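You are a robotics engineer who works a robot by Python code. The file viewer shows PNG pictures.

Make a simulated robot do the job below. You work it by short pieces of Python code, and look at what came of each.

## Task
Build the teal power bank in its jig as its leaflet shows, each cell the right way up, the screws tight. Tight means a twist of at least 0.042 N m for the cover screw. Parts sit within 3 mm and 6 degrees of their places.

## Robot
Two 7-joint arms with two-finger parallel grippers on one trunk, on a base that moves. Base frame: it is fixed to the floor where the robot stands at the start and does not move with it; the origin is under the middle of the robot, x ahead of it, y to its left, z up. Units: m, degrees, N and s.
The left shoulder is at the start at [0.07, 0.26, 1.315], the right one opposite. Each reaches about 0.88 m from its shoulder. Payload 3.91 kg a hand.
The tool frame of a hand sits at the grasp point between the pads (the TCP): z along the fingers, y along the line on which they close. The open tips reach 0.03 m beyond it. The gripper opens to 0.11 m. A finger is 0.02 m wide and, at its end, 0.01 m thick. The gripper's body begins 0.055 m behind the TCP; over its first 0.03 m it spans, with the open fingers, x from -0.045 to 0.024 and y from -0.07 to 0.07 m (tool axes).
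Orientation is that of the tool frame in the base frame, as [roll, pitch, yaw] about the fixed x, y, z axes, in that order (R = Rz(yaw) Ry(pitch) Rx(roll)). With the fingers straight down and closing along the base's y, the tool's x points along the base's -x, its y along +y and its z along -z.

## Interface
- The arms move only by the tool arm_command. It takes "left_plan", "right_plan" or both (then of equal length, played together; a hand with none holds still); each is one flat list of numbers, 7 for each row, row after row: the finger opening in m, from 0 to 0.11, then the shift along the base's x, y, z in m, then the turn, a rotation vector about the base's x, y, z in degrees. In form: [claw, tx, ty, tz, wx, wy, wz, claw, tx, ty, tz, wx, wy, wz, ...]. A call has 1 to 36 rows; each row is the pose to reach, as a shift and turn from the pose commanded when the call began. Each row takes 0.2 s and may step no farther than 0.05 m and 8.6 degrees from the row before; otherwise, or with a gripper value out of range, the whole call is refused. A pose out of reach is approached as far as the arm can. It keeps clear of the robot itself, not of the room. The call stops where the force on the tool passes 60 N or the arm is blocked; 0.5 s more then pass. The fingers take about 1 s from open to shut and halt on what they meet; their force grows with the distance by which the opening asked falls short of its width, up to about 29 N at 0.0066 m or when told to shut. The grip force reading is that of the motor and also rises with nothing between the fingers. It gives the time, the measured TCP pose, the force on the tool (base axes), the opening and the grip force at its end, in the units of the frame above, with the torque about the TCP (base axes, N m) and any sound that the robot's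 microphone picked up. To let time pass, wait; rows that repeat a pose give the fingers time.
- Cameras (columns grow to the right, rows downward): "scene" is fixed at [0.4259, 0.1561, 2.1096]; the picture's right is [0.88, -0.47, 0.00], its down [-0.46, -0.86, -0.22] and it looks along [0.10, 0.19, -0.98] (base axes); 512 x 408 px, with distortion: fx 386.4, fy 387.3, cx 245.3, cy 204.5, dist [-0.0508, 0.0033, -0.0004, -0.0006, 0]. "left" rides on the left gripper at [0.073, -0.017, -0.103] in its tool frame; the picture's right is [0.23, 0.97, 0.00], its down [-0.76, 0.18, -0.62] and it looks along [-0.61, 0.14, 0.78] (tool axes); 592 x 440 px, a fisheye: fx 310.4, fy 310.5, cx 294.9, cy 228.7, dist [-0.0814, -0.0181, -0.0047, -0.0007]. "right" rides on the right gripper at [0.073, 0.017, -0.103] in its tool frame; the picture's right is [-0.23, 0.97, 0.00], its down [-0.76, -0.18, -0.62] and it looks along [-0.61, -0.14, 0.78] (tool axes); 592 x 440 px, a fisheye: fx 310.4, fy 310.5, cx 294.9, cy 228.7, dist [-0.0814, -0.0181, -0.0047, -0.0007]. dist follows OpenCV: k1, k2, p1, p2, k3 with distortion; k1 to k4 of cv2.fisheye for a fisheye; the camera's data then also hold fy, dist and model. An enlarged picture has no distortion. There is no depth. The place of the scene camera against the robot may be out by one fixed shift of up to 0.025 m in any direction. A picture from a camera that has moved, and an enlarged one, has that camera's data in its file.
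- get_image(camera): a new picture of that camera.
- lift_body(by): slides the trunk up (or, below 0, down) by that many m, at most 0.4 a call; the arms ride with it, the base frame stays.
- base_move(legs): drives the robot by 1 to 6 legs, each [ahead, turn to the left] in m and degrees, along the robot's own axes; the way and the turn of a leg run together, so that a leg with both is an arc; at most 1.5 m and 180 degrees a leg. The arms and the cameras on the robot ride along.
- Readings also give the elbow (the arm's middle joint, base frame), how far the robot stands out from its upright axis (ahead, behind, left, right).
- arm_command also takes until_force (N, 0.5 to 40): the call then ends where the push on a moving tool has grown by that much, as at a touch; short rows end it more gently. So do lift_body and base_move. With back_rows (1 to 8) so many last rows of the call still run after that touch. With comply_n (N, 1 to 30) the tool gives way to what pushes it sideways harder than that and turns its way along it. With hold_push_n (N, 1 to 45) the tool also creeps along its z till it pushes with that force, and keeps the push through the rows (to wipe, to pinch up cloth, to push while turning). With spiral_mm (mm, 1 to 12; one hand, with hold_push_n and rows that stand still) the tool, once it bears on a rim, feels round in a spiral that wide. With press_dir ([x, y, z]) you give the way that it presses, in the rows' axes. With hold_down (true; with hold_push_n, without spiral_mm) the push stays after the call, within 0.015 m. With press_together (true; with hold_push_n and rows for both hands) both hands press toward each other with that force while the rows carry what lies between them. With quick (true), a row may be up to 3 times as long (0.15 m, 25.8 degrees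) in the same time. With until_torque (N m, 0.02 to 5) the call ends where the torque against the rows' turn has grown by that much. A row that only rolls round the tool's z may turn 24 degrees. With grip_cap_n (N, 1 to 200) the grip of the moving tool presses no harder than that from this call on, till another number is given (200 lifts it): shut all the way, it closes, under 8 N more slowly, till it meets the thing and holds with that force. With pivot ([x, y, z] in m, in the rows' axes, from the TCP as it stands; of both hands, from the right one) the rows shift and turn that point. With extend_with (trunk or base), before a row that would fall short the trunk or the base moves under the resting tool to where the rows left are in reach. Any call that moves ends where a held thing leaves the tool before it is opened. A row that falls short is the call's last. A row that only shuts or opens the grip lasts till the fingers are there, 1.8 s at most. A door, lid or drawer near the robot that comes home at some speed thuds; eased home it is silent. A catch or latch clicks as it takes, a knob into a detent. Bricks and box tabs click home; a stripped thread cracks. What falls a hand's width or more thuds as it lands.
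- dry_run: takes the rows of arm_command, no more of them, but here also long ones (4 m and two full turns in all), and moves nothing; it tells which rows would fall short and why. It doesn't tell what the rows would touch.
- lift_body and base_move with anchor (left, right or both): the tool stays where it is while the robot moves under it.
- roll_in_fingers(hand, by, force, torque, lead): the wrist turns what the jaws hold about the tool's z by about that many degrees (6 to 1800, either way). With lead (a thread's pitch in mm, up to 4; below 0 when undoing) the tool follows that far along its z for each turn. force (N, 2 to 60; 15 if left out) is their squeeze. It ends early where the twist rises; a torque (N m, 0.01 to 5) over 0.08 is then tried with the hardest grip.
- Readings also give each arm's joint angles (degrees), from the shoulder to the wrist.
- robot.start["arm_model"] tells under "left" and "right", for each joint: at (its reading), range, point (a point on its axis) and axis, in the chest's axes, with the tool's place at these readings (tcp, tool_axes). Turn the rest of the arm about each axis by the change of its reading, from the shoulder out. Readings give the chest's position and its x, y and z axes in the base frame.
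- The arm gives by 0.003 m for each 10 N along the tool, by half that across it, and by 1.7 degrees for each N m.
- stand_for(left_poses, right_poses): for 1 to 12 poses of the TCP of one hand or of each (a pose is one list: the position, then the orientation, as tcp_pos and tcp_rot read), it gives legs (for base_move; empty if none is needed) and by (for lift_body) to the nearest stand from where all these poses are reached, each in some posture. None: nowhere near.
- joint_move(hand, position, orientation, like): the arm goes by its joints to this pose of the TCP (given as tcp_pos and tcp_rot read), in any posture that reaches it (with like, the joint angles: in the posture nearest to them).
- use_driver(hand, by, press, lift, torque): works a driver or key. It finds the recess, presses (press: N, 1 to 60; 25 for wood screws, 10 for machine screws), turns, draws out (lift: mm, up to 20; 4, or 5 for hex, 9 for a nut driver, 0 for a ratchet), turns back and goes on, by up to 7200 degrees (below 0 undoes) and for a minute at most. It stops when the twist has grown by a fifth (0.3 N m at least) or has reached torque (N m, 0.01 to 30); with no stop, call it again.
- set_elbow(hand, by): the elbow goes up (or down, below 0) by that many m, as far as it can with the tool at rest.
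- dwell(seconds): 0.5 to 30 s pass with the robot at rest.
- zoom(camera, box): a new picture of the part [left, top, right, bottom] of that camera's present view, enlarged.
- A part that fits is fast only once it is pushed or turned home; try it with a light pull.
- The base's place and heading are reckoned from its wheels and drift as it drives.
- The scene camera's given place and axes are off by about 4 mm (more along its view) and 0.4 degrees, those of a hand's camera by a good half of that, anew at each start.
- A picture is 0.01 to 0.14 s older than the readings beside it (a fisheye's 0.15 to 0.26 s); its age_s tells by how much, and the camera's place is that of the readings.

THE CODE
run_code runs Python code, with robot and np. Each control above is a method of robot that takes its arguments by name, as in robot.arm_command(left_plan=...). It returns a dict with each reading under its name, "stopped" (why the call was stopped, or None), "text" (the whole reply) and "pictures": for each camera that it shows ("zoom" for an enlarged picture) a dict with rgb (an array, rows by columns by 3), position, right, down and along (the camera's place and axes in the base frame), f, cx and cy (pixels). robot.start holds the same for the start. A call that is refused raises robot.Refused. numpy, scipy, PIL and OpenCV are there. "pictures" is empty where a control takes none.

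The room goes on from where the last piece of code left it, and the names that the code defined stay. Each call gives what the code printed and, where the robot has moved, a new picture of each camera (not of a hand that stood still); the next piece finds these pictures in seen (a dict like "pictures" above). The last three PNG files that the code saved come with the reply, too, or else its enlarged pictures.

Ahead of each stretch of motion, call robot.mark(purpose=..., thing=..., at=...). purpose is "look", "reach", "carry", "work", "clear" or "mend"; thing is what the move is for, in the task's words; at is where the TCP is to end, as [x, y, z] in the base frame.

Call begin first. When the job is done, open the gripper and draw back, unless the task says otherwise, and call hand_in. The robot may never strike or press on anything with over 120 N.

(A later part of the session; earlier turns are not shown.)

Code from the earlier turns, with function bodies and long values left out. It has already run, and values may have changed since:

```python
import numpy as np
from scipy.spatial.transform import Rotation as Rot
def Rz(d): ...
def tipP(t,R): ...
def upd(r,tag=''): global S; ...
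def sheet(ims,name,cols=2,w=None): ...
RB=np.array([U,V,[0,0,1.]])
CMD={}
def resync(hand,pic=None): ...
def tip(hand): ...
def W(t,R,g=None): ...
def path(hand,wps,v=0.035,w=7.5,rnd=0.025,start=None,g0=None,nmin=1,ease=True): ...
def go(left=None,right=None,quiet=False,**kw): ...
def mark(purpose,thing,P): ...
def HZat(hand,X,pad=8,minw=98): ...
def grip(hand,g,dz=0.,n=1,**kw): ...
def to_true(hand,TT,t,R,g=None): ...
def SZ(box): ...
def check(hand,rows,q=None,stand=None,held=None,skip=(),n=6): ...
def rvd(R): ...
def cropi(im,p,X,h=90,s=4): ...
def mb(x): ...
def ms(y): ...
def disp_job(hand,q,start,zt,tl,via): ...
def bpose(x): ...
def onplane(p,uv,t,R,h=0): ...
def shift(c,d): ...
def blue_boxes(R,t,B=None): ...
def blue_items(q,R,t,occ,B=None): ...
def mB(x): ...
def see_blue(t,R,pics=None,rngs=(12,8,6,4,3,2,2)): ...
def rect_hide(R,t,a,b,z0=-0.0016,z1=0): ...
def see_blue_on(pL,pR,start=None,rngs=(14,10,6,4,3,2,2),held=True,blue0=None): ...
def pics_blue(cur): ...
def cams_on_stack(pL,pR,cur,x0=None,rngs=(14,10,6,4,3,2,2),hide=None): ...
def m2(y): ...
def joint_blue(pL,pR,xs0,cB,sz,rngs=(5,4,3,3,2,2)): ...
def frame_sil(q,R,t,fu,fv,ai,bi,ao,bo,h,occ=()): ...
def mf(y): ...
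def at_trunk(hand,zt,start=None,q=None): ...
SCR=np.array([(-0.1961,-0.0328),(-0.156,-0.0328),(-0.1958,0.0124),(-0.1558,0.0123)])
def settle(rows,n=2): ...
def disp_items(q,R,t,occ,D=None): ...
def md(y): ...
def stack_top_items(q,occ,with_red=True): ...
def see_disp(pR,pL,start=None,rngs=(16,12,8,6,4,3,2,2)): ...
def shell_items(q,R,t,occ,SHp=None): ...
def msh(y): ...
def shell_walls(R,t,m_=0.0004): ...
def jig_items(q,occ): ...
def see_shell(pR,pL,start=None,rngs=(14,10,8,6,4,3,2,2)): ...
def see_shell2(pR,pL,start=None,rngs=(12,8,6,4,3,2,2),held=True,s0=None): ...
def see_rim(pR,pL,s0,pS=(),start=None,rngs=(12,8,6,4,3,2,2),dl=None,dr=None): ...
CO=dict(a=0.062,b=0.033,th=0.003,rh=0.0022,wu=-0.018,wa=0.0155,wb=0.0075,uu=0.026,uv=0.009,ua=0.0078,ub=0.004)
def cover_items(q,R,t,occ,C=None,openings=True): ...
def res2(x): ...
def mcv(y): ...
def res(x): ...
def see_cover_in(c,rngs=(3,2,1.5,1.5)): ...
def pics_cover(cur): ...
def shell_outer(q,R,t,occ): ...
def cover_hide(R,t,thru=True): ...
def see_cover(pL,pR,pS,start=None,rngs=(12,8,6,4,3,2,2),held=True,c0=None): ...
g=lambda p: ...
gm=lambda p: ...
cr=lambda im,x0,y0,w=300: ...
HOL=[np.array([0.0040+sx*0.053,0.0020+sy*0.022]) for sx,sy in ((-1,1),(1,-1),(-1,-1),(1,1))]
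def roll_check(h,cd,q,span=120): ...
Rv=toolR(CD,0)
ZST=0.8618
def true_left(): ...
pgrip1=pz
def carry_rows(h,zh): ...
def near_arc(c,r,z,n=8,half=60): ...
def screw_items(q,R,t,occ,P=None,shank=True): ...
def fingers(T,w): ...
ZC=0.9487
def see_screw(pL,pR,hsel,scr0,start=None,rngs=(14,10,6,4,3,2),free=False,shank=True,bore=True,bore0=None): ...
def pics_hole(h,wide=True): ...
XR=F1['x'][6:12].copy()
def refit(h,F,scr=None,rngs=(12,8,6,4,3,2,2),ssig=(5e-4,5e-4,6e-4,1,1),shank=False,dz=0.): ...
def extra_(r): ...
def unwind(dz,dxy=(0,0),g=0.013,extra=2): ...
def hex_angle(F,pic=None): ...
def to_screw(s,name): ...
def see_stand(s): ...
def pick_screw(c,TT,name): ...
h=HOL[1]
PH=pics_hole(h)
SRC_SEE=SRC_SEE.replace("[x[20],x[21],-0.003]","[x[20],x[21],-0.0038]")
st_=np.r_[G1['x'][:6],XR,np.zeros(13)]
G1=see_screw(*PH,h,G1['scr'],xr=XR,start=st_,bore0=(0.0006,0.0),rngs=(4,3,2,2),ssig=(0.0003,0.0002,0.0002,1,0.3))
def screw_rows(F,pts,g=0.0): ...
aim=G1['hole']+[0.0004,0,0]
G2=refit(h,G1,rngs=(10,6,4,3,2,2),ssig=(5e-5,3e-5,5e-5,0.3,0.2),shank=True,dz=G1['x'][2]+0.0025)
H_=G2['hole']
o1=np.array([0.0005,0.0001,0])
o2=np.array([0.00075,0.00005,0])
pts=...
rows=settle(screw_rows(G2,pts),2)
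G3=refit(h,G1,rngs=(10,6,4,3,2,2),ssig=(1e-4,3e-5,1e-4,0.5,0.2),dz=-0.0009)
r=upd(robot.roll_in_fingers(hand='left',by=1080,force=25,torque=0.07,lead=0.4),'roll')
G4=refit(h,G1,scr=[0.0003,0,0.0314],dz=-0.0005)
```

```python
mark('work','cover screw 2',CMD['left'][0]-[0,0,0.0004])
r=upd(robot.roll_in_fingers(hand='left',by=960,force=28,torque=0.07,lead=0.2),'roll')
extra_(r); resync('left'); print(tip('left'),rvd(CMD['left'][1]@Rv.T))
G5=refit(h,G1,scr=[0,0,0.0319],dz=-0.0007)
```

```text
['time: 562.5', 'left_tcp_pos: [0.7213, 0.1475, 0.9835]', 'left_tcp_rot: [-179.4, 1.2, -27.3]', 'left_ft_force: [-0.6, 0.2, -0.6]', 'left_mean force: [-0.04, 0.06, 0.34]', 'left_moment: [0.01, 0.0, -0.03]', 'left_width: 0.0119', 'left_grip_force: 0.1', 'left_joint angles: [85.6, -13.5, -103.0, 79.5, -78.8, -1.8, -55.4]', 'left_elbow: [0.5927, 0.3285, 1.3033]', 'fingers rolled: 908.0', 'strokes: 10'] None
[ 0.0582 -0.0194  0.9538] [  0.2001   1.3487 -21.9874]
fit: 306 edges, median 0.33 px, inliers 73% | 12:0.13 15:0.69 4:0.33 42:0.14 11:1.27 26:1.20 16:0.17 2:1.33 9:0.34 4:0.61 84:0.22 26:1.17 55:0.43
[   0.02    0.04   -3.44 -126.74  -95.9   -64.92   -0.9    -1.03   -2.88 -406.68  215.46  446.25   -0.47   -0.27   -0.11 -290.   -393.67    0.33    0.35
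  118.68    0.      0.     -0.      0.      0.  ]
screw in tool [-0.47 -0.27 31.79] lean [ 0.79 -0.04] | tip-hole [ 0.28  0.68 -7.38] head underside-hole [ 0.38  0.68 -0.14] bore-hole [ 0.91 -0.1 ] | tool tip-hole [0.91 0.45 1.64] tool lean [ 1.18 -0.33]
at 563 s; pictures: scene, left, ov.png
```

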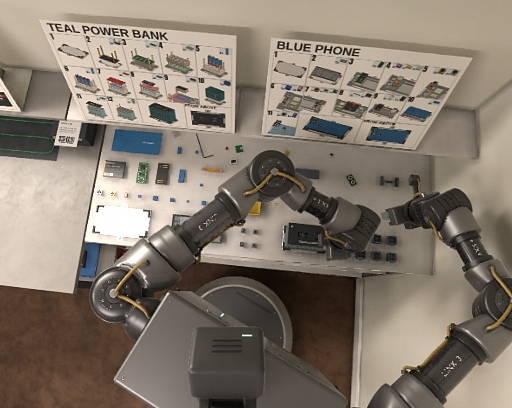

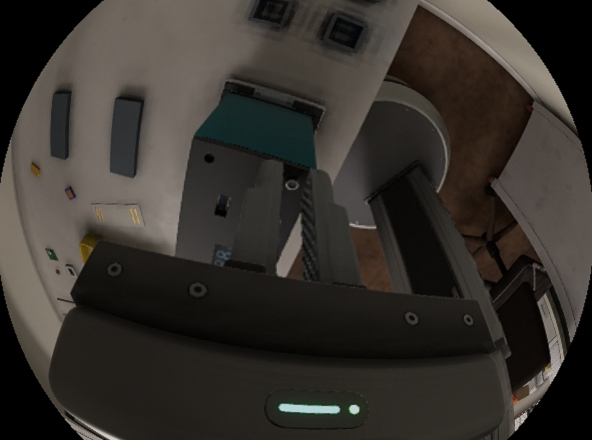

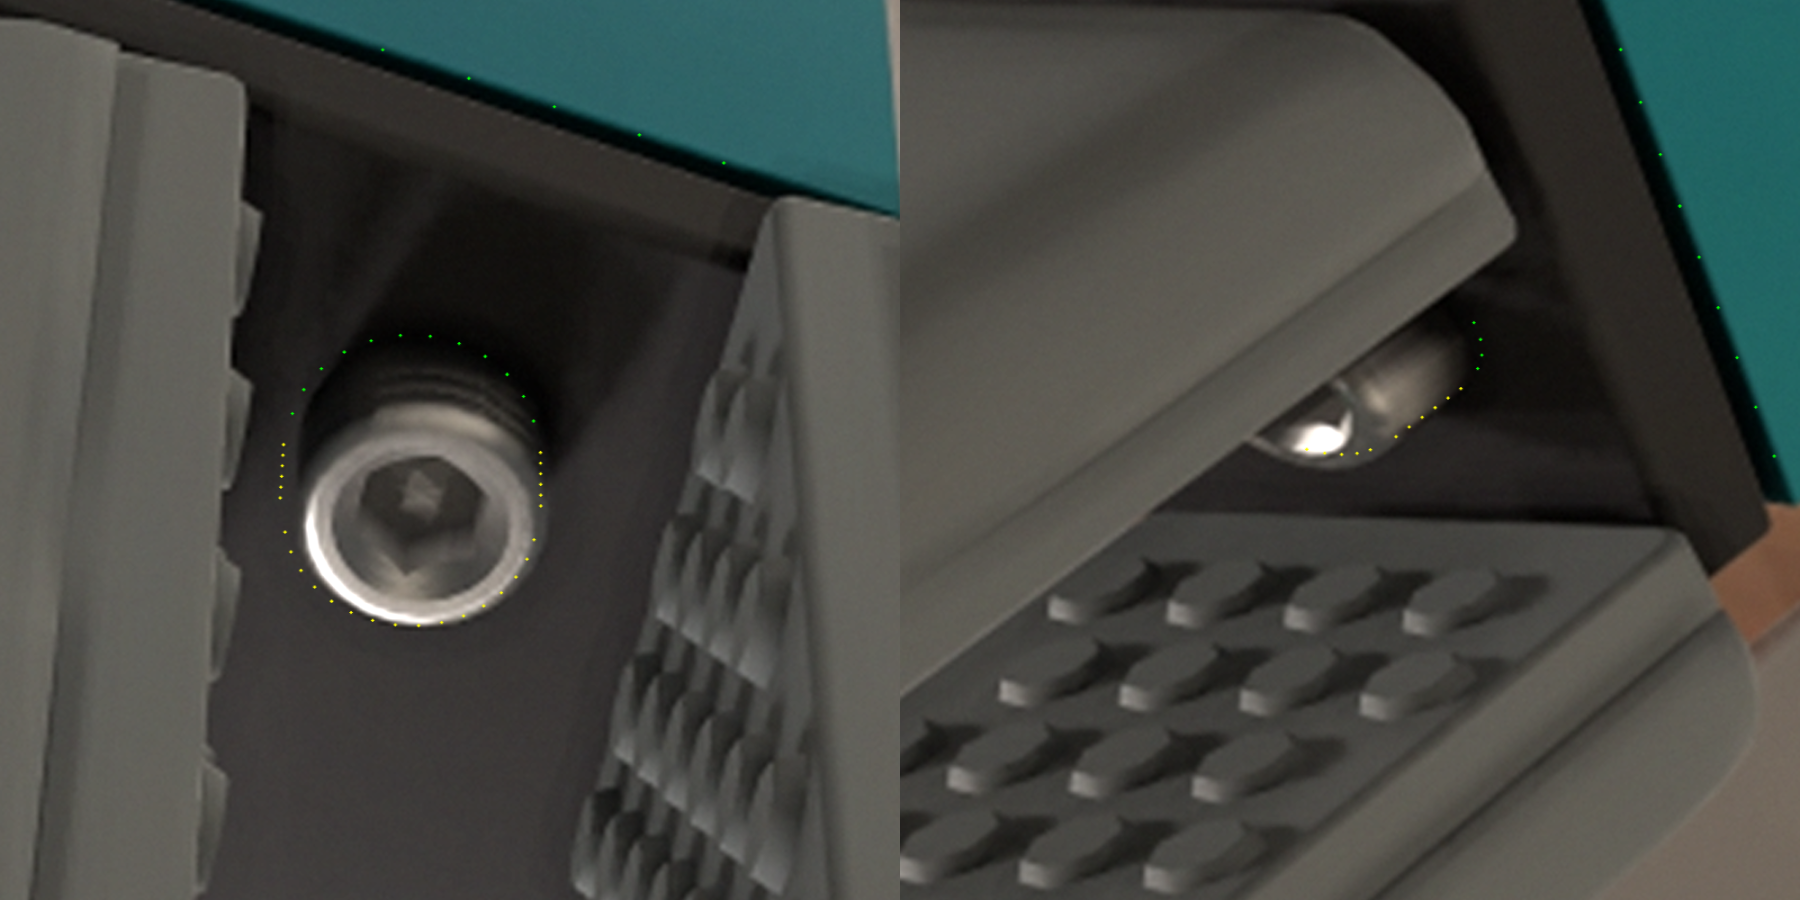

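```python
print(r['text'][-200:])
mark('work','cover screw 2',CMD['left'][0])
r=upd(robot.roll_in_fingers(hand='left',by=110,force=28,torque=0.06,lead=0.1),'roll')
extra_(r); resync('left'); print(tip('left'),rvd(CMD['left'][1]@Rv.T))
G6=refit(h,G1,scr=[-0.0003,0,0.0318],dz=-0.0007)
sheet([hex_angle(F) for F in (G3,G4,G5,G6)],'hex.png',4)
```

```text
s out: [0.693, 0.284, 0.329, 0.476]
chest position: [0.3036, -0.0163, 1.3375]
chest axes: [[0.8529, 0.522, -0.0001], [-0.522, 0.8529, 0.0002], [0.0002, -0.0001, 1.0]]
fingers rolled: 908.0
strokes: 10
['time: 583.9', 'left_tcp_pos: [0.7205, 0.1477, 0.9834]', 'left_tcp_rot: [178.3, 0.2, -147.2]', 'left_ft_force: [0.7, -0.3, 0.1]', 'left_mean force: [-0.09, -0.17, -0.03]', 'left_moment: [0.02, 0.0, 0.02]', 'left_width: 0.0119', 'left_grip_force: 0.2', 'left_joint angles: [97.0, -18.0, -121.6, 84.2, -58.5, 10.0, -165.8]', 'left_elbow: [0.5985, 0.3055, 1.3711]', 'fingers rolled: 110.0', 'strokes: 4'] None
[ 0.0576 -0.0192  0.9542] [  -1.362     1.6559 -141.9488]
fit: 403 edges, median 0.40 px, inliers 77% | 8:0.60 3:0.54 28:0.36 11:0.44 8:0.24 79:0.11 15:0.49 51:0.70 13:0.16 3:1.05 16:0.14 6:1.04 81:0.21 25:1.04 56:0.44
[   0.87   -0.43   -2.25   25.65   75.84   74.16   -1.09   -1.03   -2.73 -361.42  209.06  444.19   -0.17   -0.      0.55 -244.7  -350.89    0.42    0.37
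  -22.28    0.      0.     -0.      0.     -0.  ]
screw in tool [-0.47 -0.   32.35] lean [ 1.12 -0.64] | tip-hole [ 1.    0.92 -6.34] head underside-hole [1.14 0.84 0.9 ] bore-hole [ 0.91 -0.1 ] | tool tip-hole [1.01 0.37 3.24] tool lean [ 1.47 -0.88]
at 584 s; pictures: scene, left, ov.png, hex.png
```

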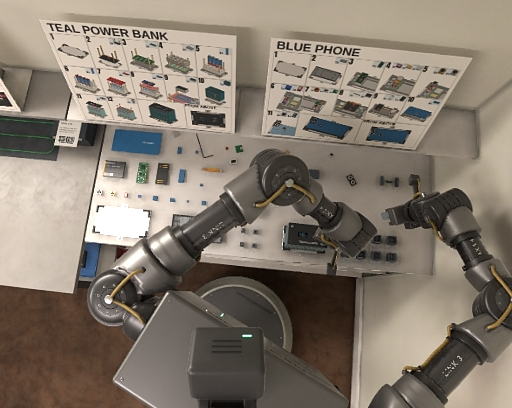

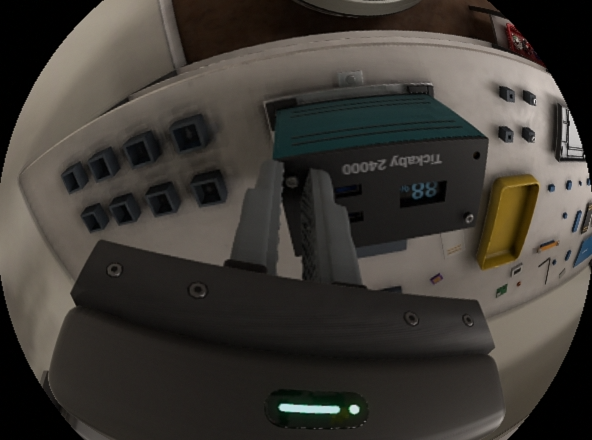

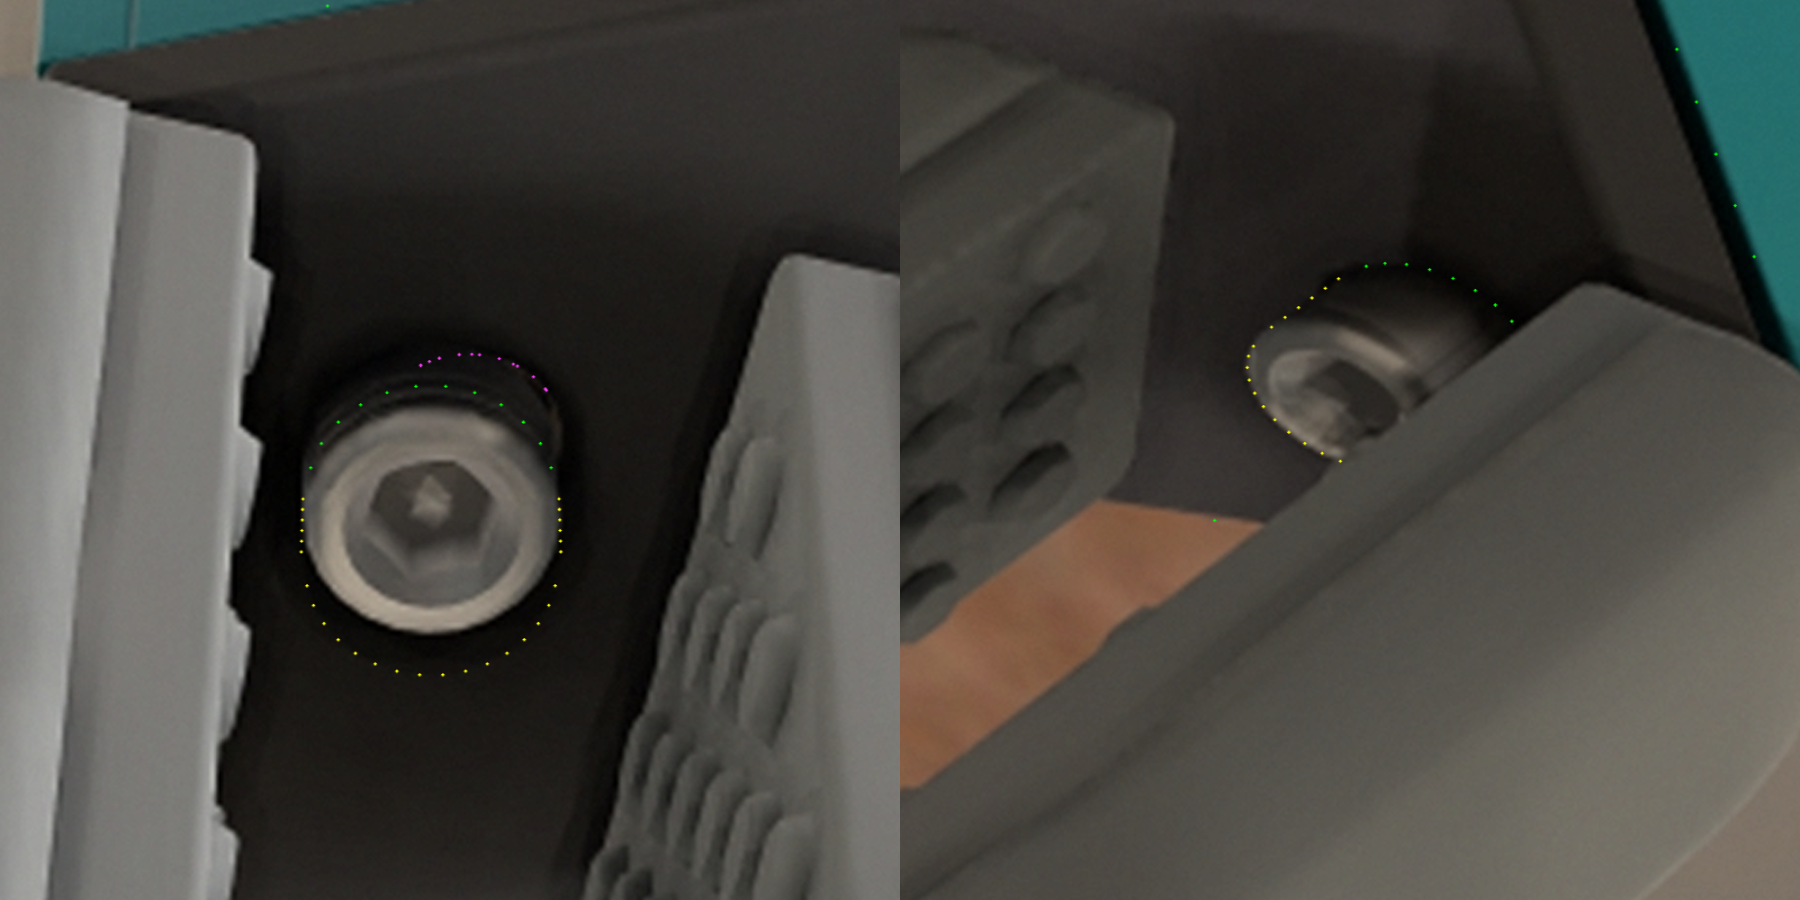

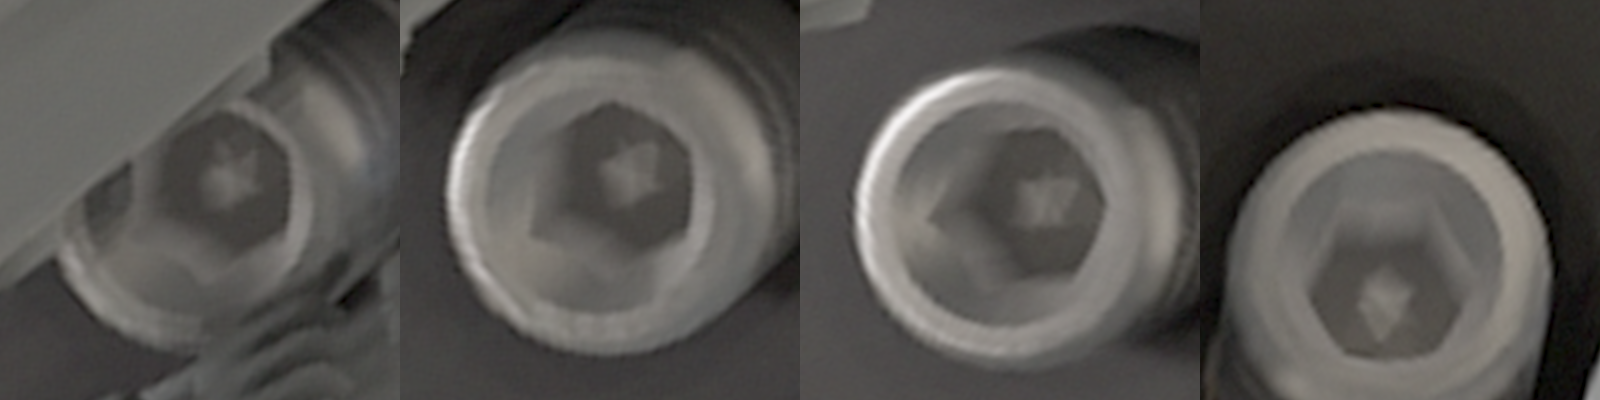

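```python
rows=unwind(0.0,(-0.0004,-0.0002))
mark('mend','cover screw 2',rows[-1][0])
r=go(left=rows)
G7=refit(h,G1,scr=[0.0,0,0.032],dz=-0.0007,rngs=(16,12,8,6,4,3,2,2))
sheet([hex_angle(F) for F in (G4,G5,G6,G7)],'hex.png',4)
```

```text
left tip [ 56.7 -19.2 953.8] off [-0.4  0.3 -0.4] [-0.1  0.2  0.2] w 12.5 grip 0.0 F [-0.9 -0.1  0.8] M [-0.02  0.03 -0.05]
   q [89, -13, -108, 82, -72, 1, -30] elbow [-0.15  0.07  1.32] clear 0.168 leaf trunk 1.342
   t 586.1 stopped: None ['left_mean force: [0.1, 0.02, 0.23]', 'right_mean force: [-0.17, 0.34, -0.04]', "left joints allow a turn about the tool's z of: [160.0, -200.0]"]
fit: 412 edges, median 0.37 px, inliers 86% | 14:0.06 28:0.36 5:1.16 53:0.24 12:1.05 56:0.37 18:0.50 4:1.85 26:0.59 9:0.72 87:0.48 28:0.44 72:0.33
[  -0.32   -0.5    -2.7  -246.25 -107.1   159.3    -0.54   -0.9    -3.09 -337.43  348.23  469.06    0.33    0.48    1.17   -5.2  -125.9     0.01    0.3
   -4.83    0.      0.     -0.01    0.     -0.  ]
screw in tool [ 0.33  0.48 33.17] lean [-0.23  0.25] | tip-hole [ 0.47 -0.31 -7.61] head underside-hole [ 0.44 -0.28 -0.37] bore-hole [ 0.91 -0.1 ] | tool tip-hole [-0.09  0.01  2.79] tool lean [-0.11  0.25]
at 586 s; pictures: scene, left, ov.png, hex.png
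```

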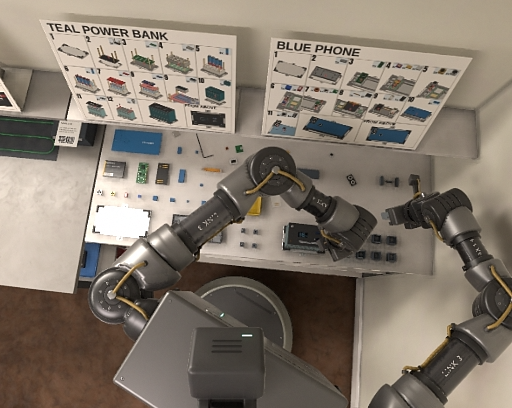

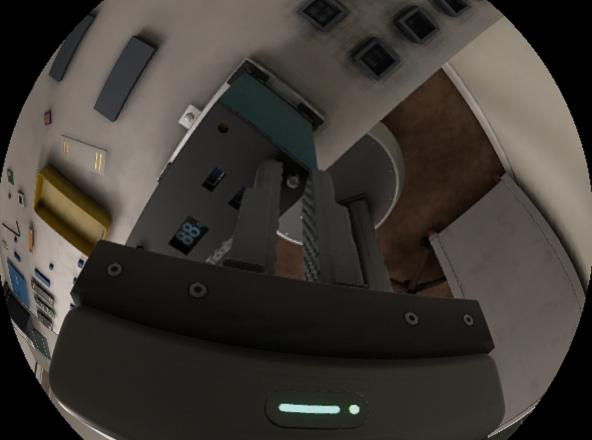

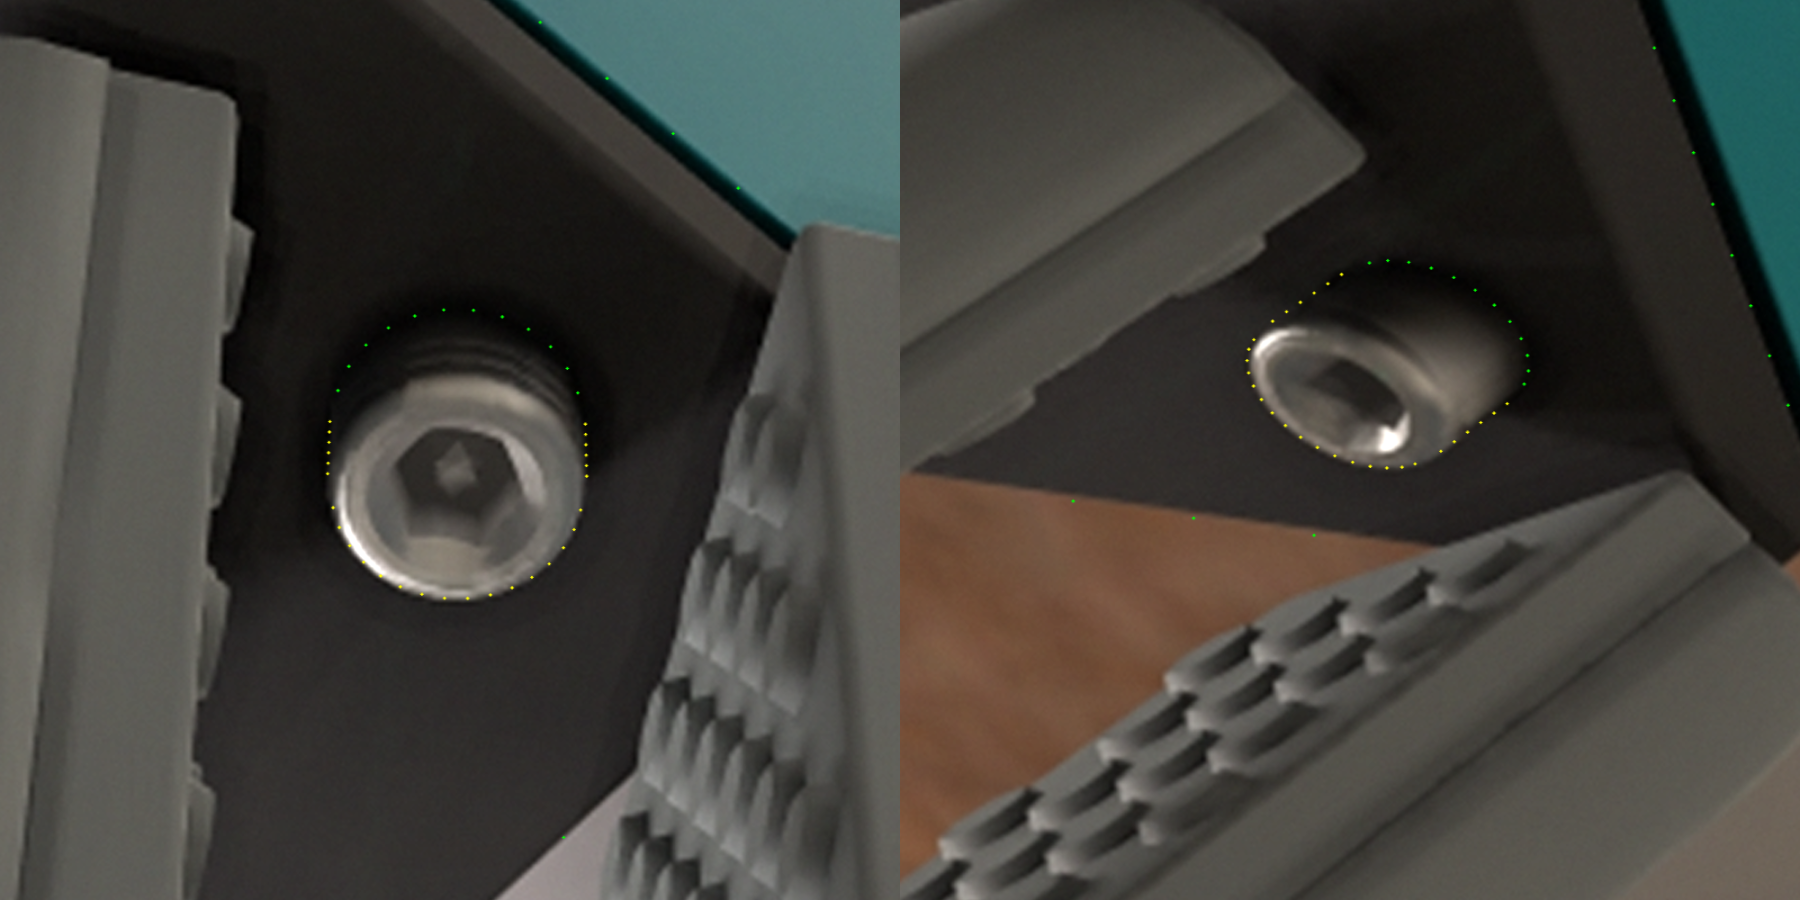

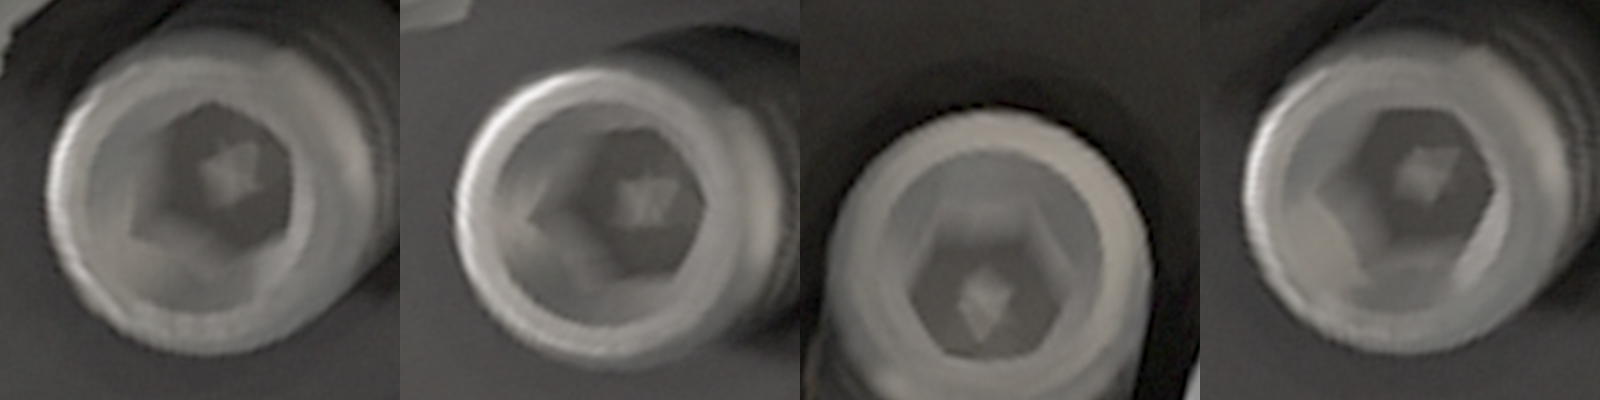

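```python
P,R=CMD['left']
rows=[(P+[0.0003,-0.0002,-0.0008],R,0.0125),(P+[0.0005,-0.0003,-0.0014],R,0.0125)]
mark('work','cover screw 2',rows[-1][0])
r=go(left=rows)
r=upd(robot.roll_in_fingers(hand='left',by=100,force=28,torque=0.065,lead=0.1),'roll')
extra_(r); resync('left'); print(tip('left'),rvd(CMD['left'][1]@Rv.T))
G8=refit(h,G1,scr=[0.0,0,0.0316],dz=-0.0003,rngs=(16,12,8,6,4,3,2,2))
sheet([hex_angle(F) for F in (G7,G8)],'hex.png',2)
```

```text
left tip [ 56.5 -18.6 952.4] off [-1.1  1.2 -0.4] [-0.1  0.2  0.1] w 12.5 grip 0.1 F [0.2 0.8 0.6] M [-0.   -0.04 -0.01]
   q [88, -13, -108, 82, -72, 1, -31] elbow [-0.15  0.07  1.32] clear 0.167 leaf trunk 1.342
   t 586.7 stopped: None ["left joints allow a turn about the tool's z of: [160.0, -200.0]"]
['time: 600.1', 'left_tcp_pos: [0.7217, 0.1482, 0.9829]', 'left_tcp_rot: [179.9, 0.0, -40.0]', 'left_ft_force: [-0.4, 0.3, 0.3]', 'left_mean force: [-0.2, -0.14, 0.21]', 'left_moment: [0.0, -0.01, 0.02]', 'left_width: 0.012', 'left_grip_force: 0.1', 'left_joint angles: [91.2, -14.2, -112.6, 83.2, -67.3, 3.8, -63.5]', 'left_elbow: [0.5981, 0.3295, 1.3386]', 'fingers rolled: 65.0', 'strokes: 2', 'stopped: the twist at the wrist rose to the torque asked for'] the twist at the wrist rose to the torque asked for
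[ 0.0584 -0.0189  0.9532] [ -0.0653  -0.042  -34.6981]
fit: 269 edges, median 0.23 px, inliers 75% | 6:0.10 20:0.49 5:0.26 36:0.09 11:1.42 5:0.84 16:0.16 3:1.17 84:0.14 24:0.86 59:0.37
[   0.94   -1.06   -1.81 -113.72  -56.93 -122.24   -1.05   -1.02   -2.96 -403.68  225.66  466.51   -0.74    0.02   -0.24  -82.26   -3.97    0.42    0.46
   63.97    0.      0.     -0.      0.     -0.  ]
screw in tool [-0.74  0.02 31.36] lean [-0.08  0.27] | tip-hole [ 1.21 -0.17 -5.94] head underside-hole [ 1.2  -0.13  1.3 ] bore-hole [ 0.91 -0.1 ] | tool tip-hole [ 1.93 -0.2   2.66] tool lean [-0.08  0.19]
at 600 s; pictures: scene, left, ov.png, hex.png
```

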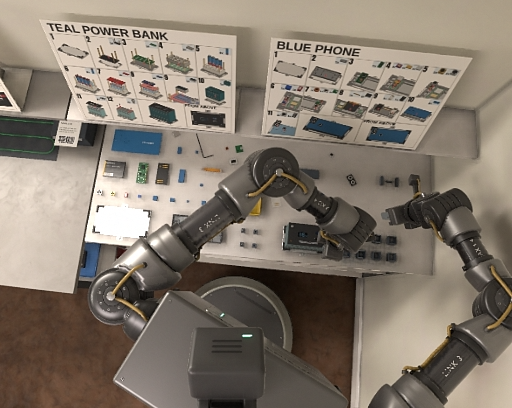

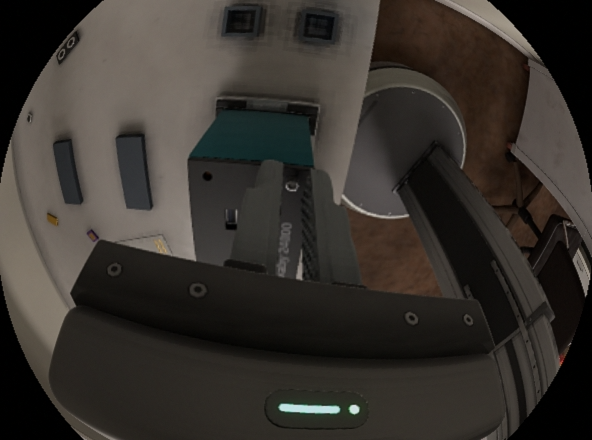

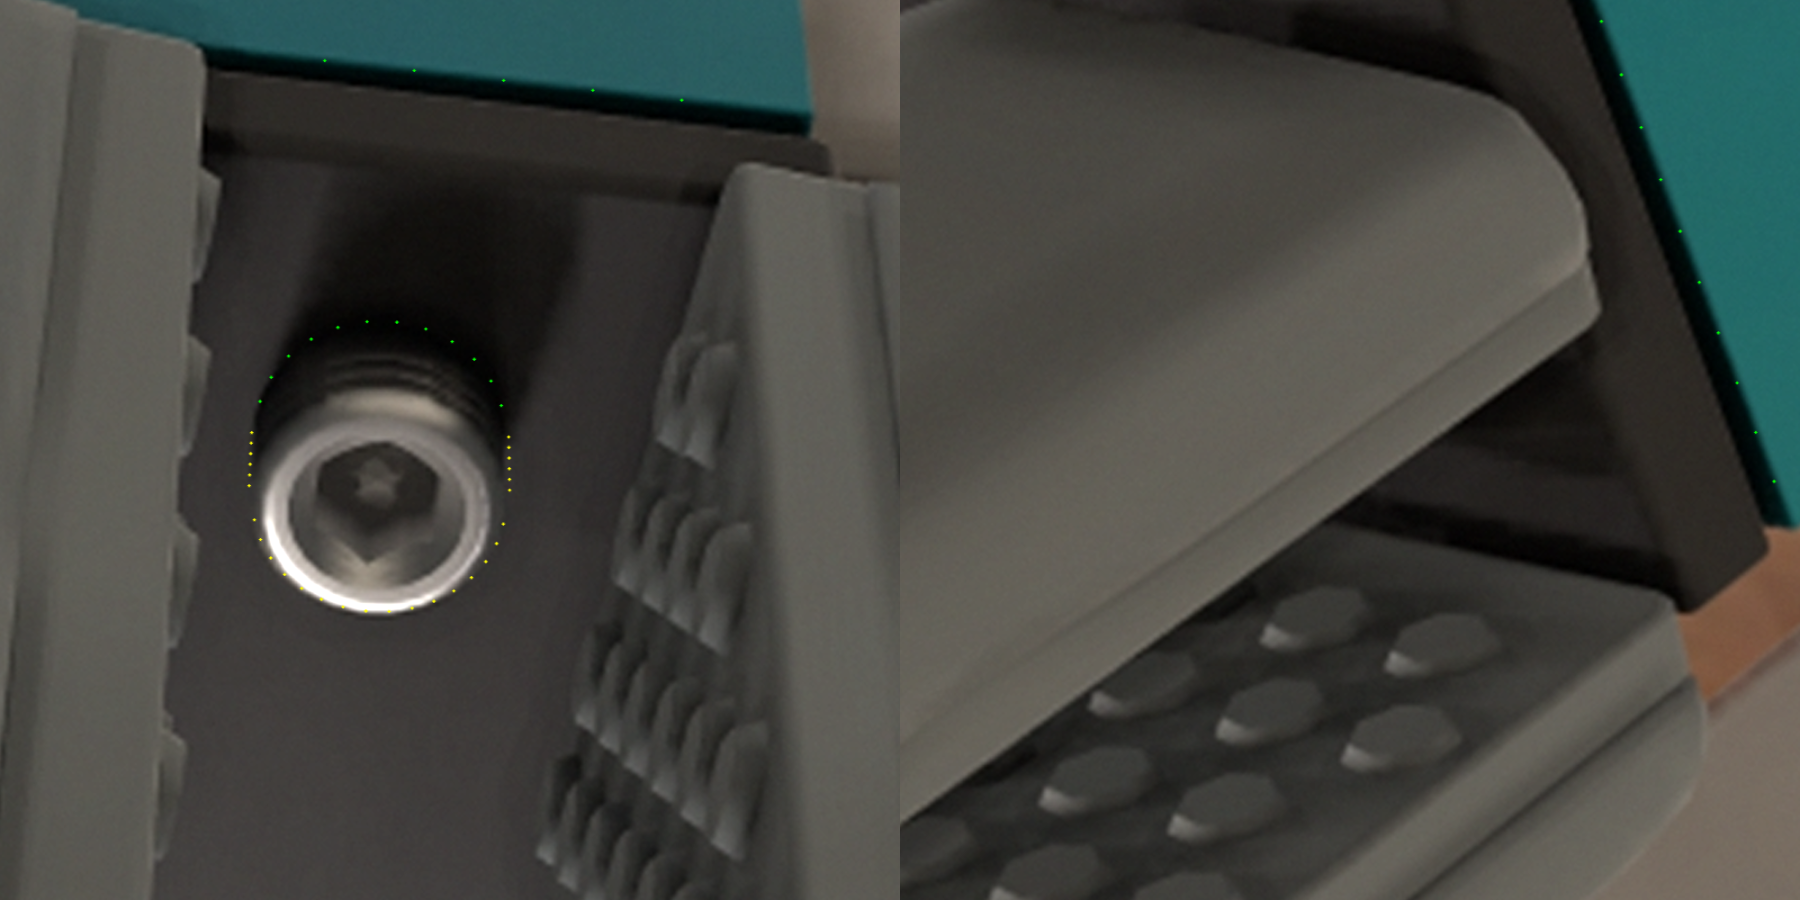

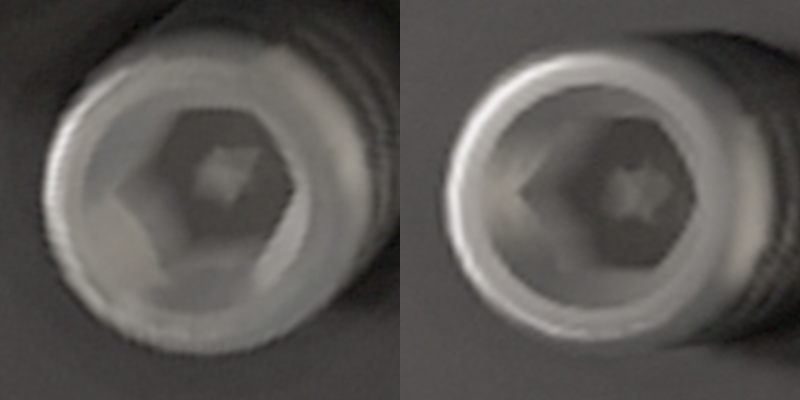

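```python
DONE=[HOL[0],HOL[1]]
def to_screw(s,name):
    t_=tip('left'); R_=CMD['left'][1]
    wp=[W(t_+[0,0,0.02],R_,0.014),W([-0.09,(t_[1]+s[1])/2,0.977],Rot.from_rotvec(0.75*Rot.from_matrix(Rv@R_.T).as_rotvec()).as_matrix()@R_,0.018),W([s[0]+0.005,s[1],0.94],Rv,0.018),W([s[0],s[1],0.880],Rv,0.018)]
    rows=settle(path('left',wp,g0=0.013,rnd=0.015)+[W([s[0],s[1],0.877],Rv,0.018)],2)
    print(np.array([r_[0]+0.03*r_[1][:,2] for r_ in rows]).round(3).tolist()); check('left',rows)
    mark('reach',name,tipP(np.array([s[0],s[1],0.864]),Rv))
    return go(left=rows)
s=SCR[2]; r=to_screw(s,'cover screw 3'); c_,TT=see_stand(s)
sz=SZ([275,208,340,258]); pr=HZat('right',np.array([[HOL[1][0],HOL[1][1],z] for z in (0.947,0.96)]),3,minw=40); sheet([gm(sz),gm(pr)],'raw.png',2,w=900)
```

```text
[[0.058, -0.019, 0.964], [0.038, -0.017, 0.974], [0.006, -0.013, 0.975], [-0.026, -0.01, 0.975], [-0.058, -0.007, 0.976], [-0.089, -0.003, 0.976], [-0.12, 0.001, 0.966], [-0.15, 0.006, 0.955], [-0.179, 0.011, 0.944], [-0.192, 0.012, 0.92], [-0.195, 0.012, 0.891], [-0.196, 0.012, 0.88], [-0.196, 0.012, 0.877], [-0.196, 0.012, 0.877], [-0.196, 0.012, 0.877]]
left 15 rows err 0.0000 margin 9 end [  80.   21. -117.  120.  -67.  -24.  -31.] [-0.36  0.16  1.26] stack 9@0 screws 9@12 tray 29@12 phone 47@12 leaf 63@12 cells 106@0
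left tip [-198.    12.9  877.8] off [-2.3  0.6  0.8] [-0.2 -0.1 -0. ] w 17.7 grip 0.1 F [ 0.7 -0.7 -1.3] M [-0.02 -0.01 -0.01]
   q [83, 20, -121, 122, -63, -22, -29] elbow [-0.35  0.16  1.28] clear 0.065 leaf trunk 1.336
   t 603.2 stopped: None ['left_mean force: [-0.11, 0.3, -0.26]', 'right_mean force: [-0.01, 0.41, -0.04]', "left joints allow a turn about the tool's z of: [140.0, -200.0]"]
fit: 114 edges, median 0.36 px, inliers 81% | 38:0.30 39:0.31 26:0.49 11:1.23
[  -1.49    0.13   -0.79 -184.38  -99.58  -12.76  141.06    0.03    0.01    6.25   13.86   -0.27] tool tip - head underside [-1.47  0.03 14.68]
at 603 s; pictures: scene, left, ov.png, raw.png
```

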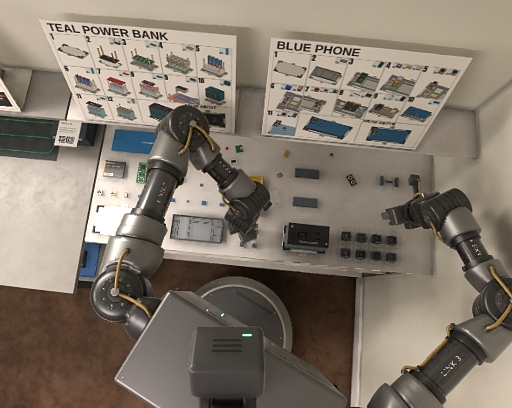

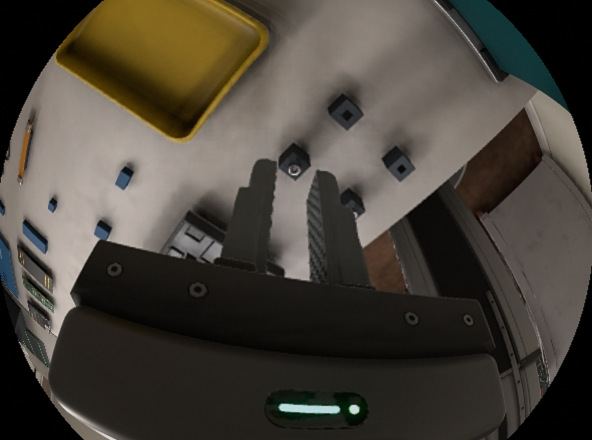

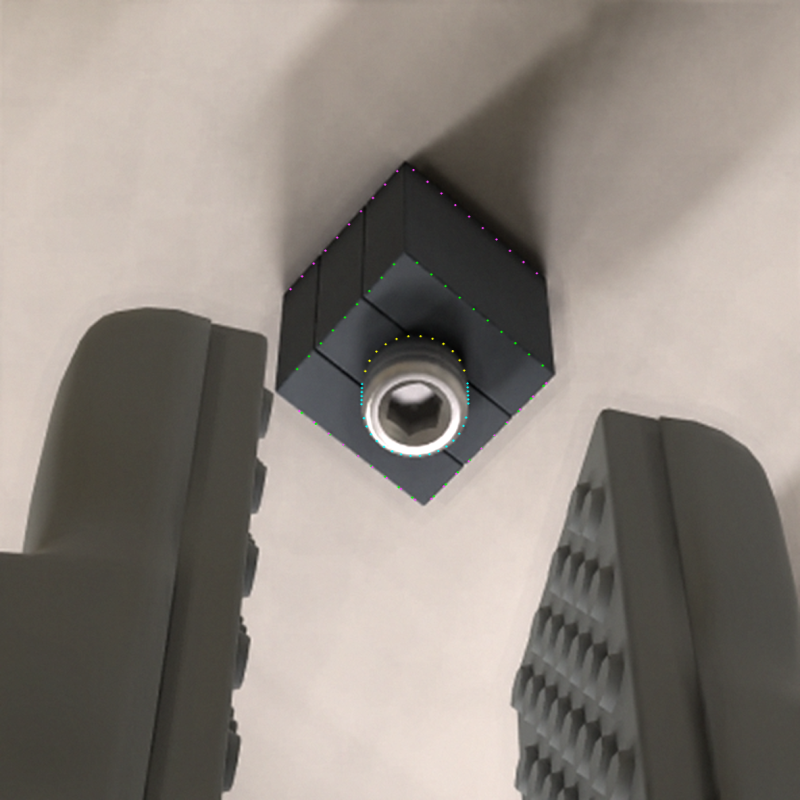

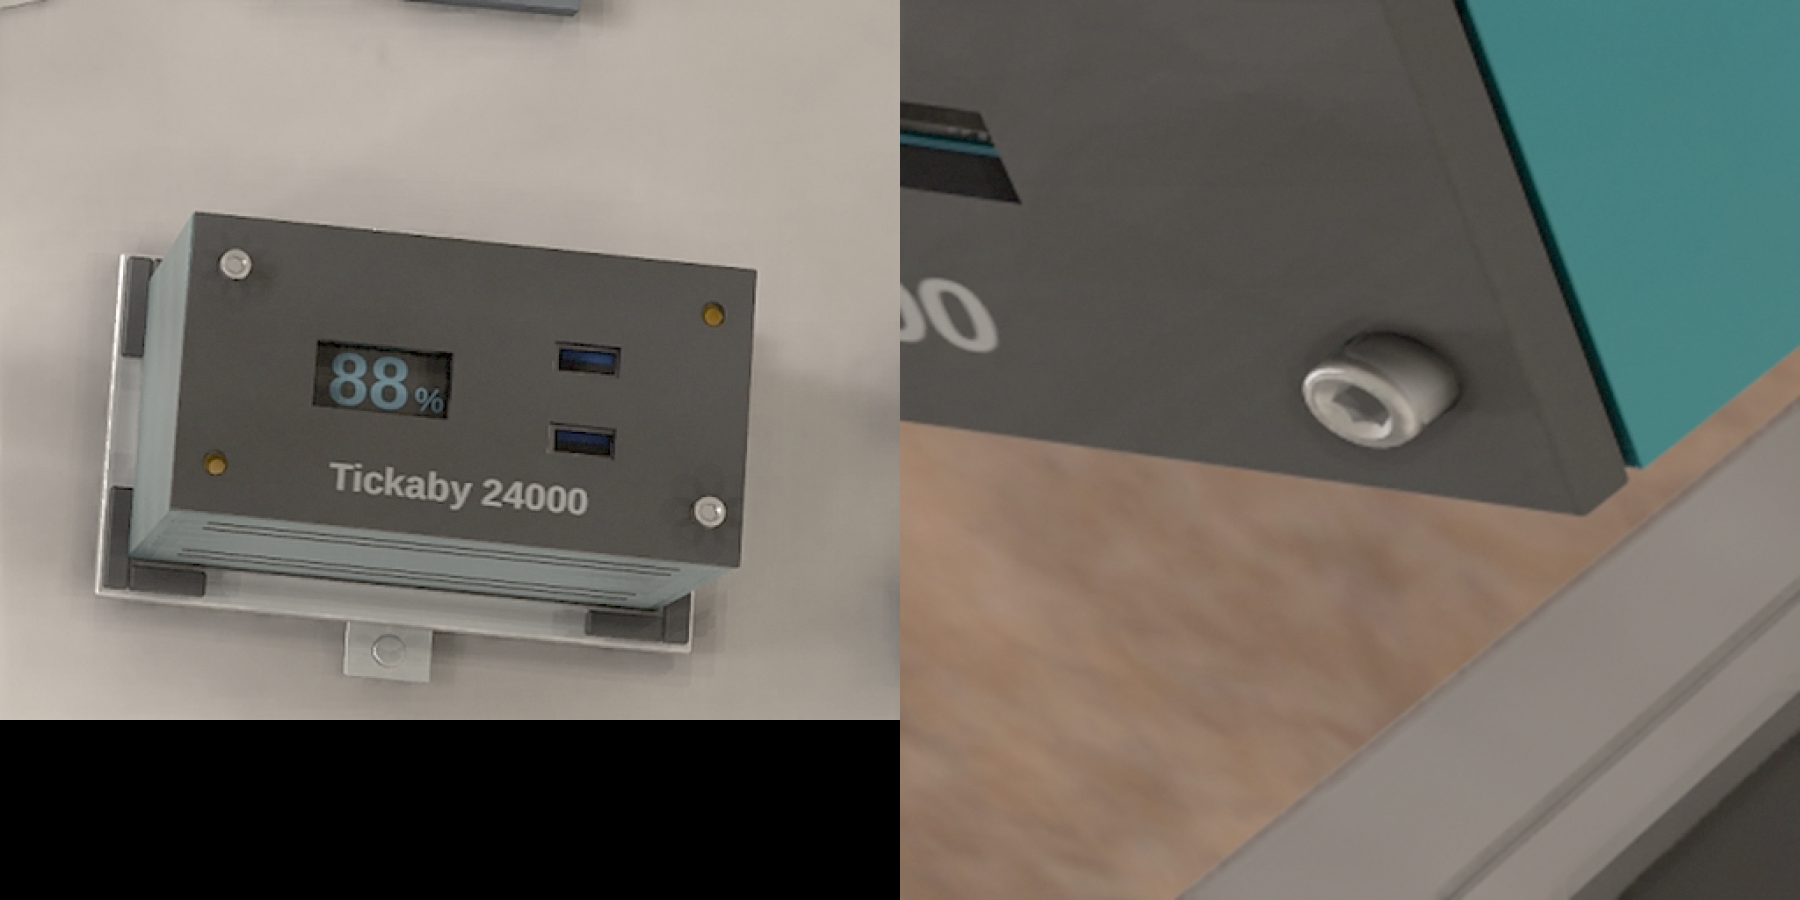

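```python
COV=np.array([0.0034,0.0029,ZC]); CYAW=-0.55
HOL=[COV[:2]+(Rz(CYAW)@[sx*0.053,sy*0.022,0])[:2] for sx,sy in ((-1,1),(1,-1),(-1,-1),(1,1))]; DONE=[HOL[0],HOL[1]]; print(HOL)
def pick_screw(c,TT,name):
    rows=[to_true('left',TT,np.array([c[0],c[1],z]),Rv,g_) for z,g_ in ((0.872,0.015),(0.8675,0.014),(0.8645,0.014),(ZST+0.0013,0.014))]
    mark('reach',name,rows[-1][0])
    r=go(left=rows,until_force=3)
    if r['stopped']: return r
    return grip('left',0.0)
r=pick_screw(c_+[-0.0004,0,0],TT,'cover screw 3')
pz=HZat('left',np.array([[s[0]+du,s[1]+dv,z] for du in (-.012,.012) for dv in (-.012,.012) for z in (0.85,0.87)]),6)
sheet([gm(pgrip1),gm(pz)],'scr.png',2,w=800)
```

```text
[array([-0.0494,  0.0254]), array([ 0.0562, -0.0196]), array([-0.0498, -0.0186]), array([0.0566, 0.0244])]
left tip [-196.6   13.2  863.6] off [-1.9  0.8 -0.3] [-0. -0. -0.] w 14.2 grip 0.0 F [ 0.6  1.2 -0.3] M [ 0.02 -0.02  0.04]
   q [82, 20, -122, 120, -63, -24, -31] elbow [-0.35  0.16  1.27] clear 0.064 leaf trunk 1.336
   t 604.4 stopped: None ["left joints allow a turn about the tool's z of: [140.0, -200.0]"]
left tip [-194.9   12.1  864.7] off [-0.1 -0.3  0.8] [-0. -0. -0.] w 5.6 grip 29.0 F [ 0.8 -0.2  0. ] M [ 0.02 -0.03  0.02]
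   q [82, 20, -122, 120, -63, -24, -30] elbow [-0.35  0.16  1.27] clear 0.063 leaf trunk 1.336
   t 605.2 stopped: None ['left_mean force: [0.24, -0.09, 0.58]', 'right_mean force: [0.18, -0.27, 0.0]', "left joints allow a turn about the tool's z of: [140.0, -200.0]"]
at 605 s; pictures: scene, left, scr.png
```

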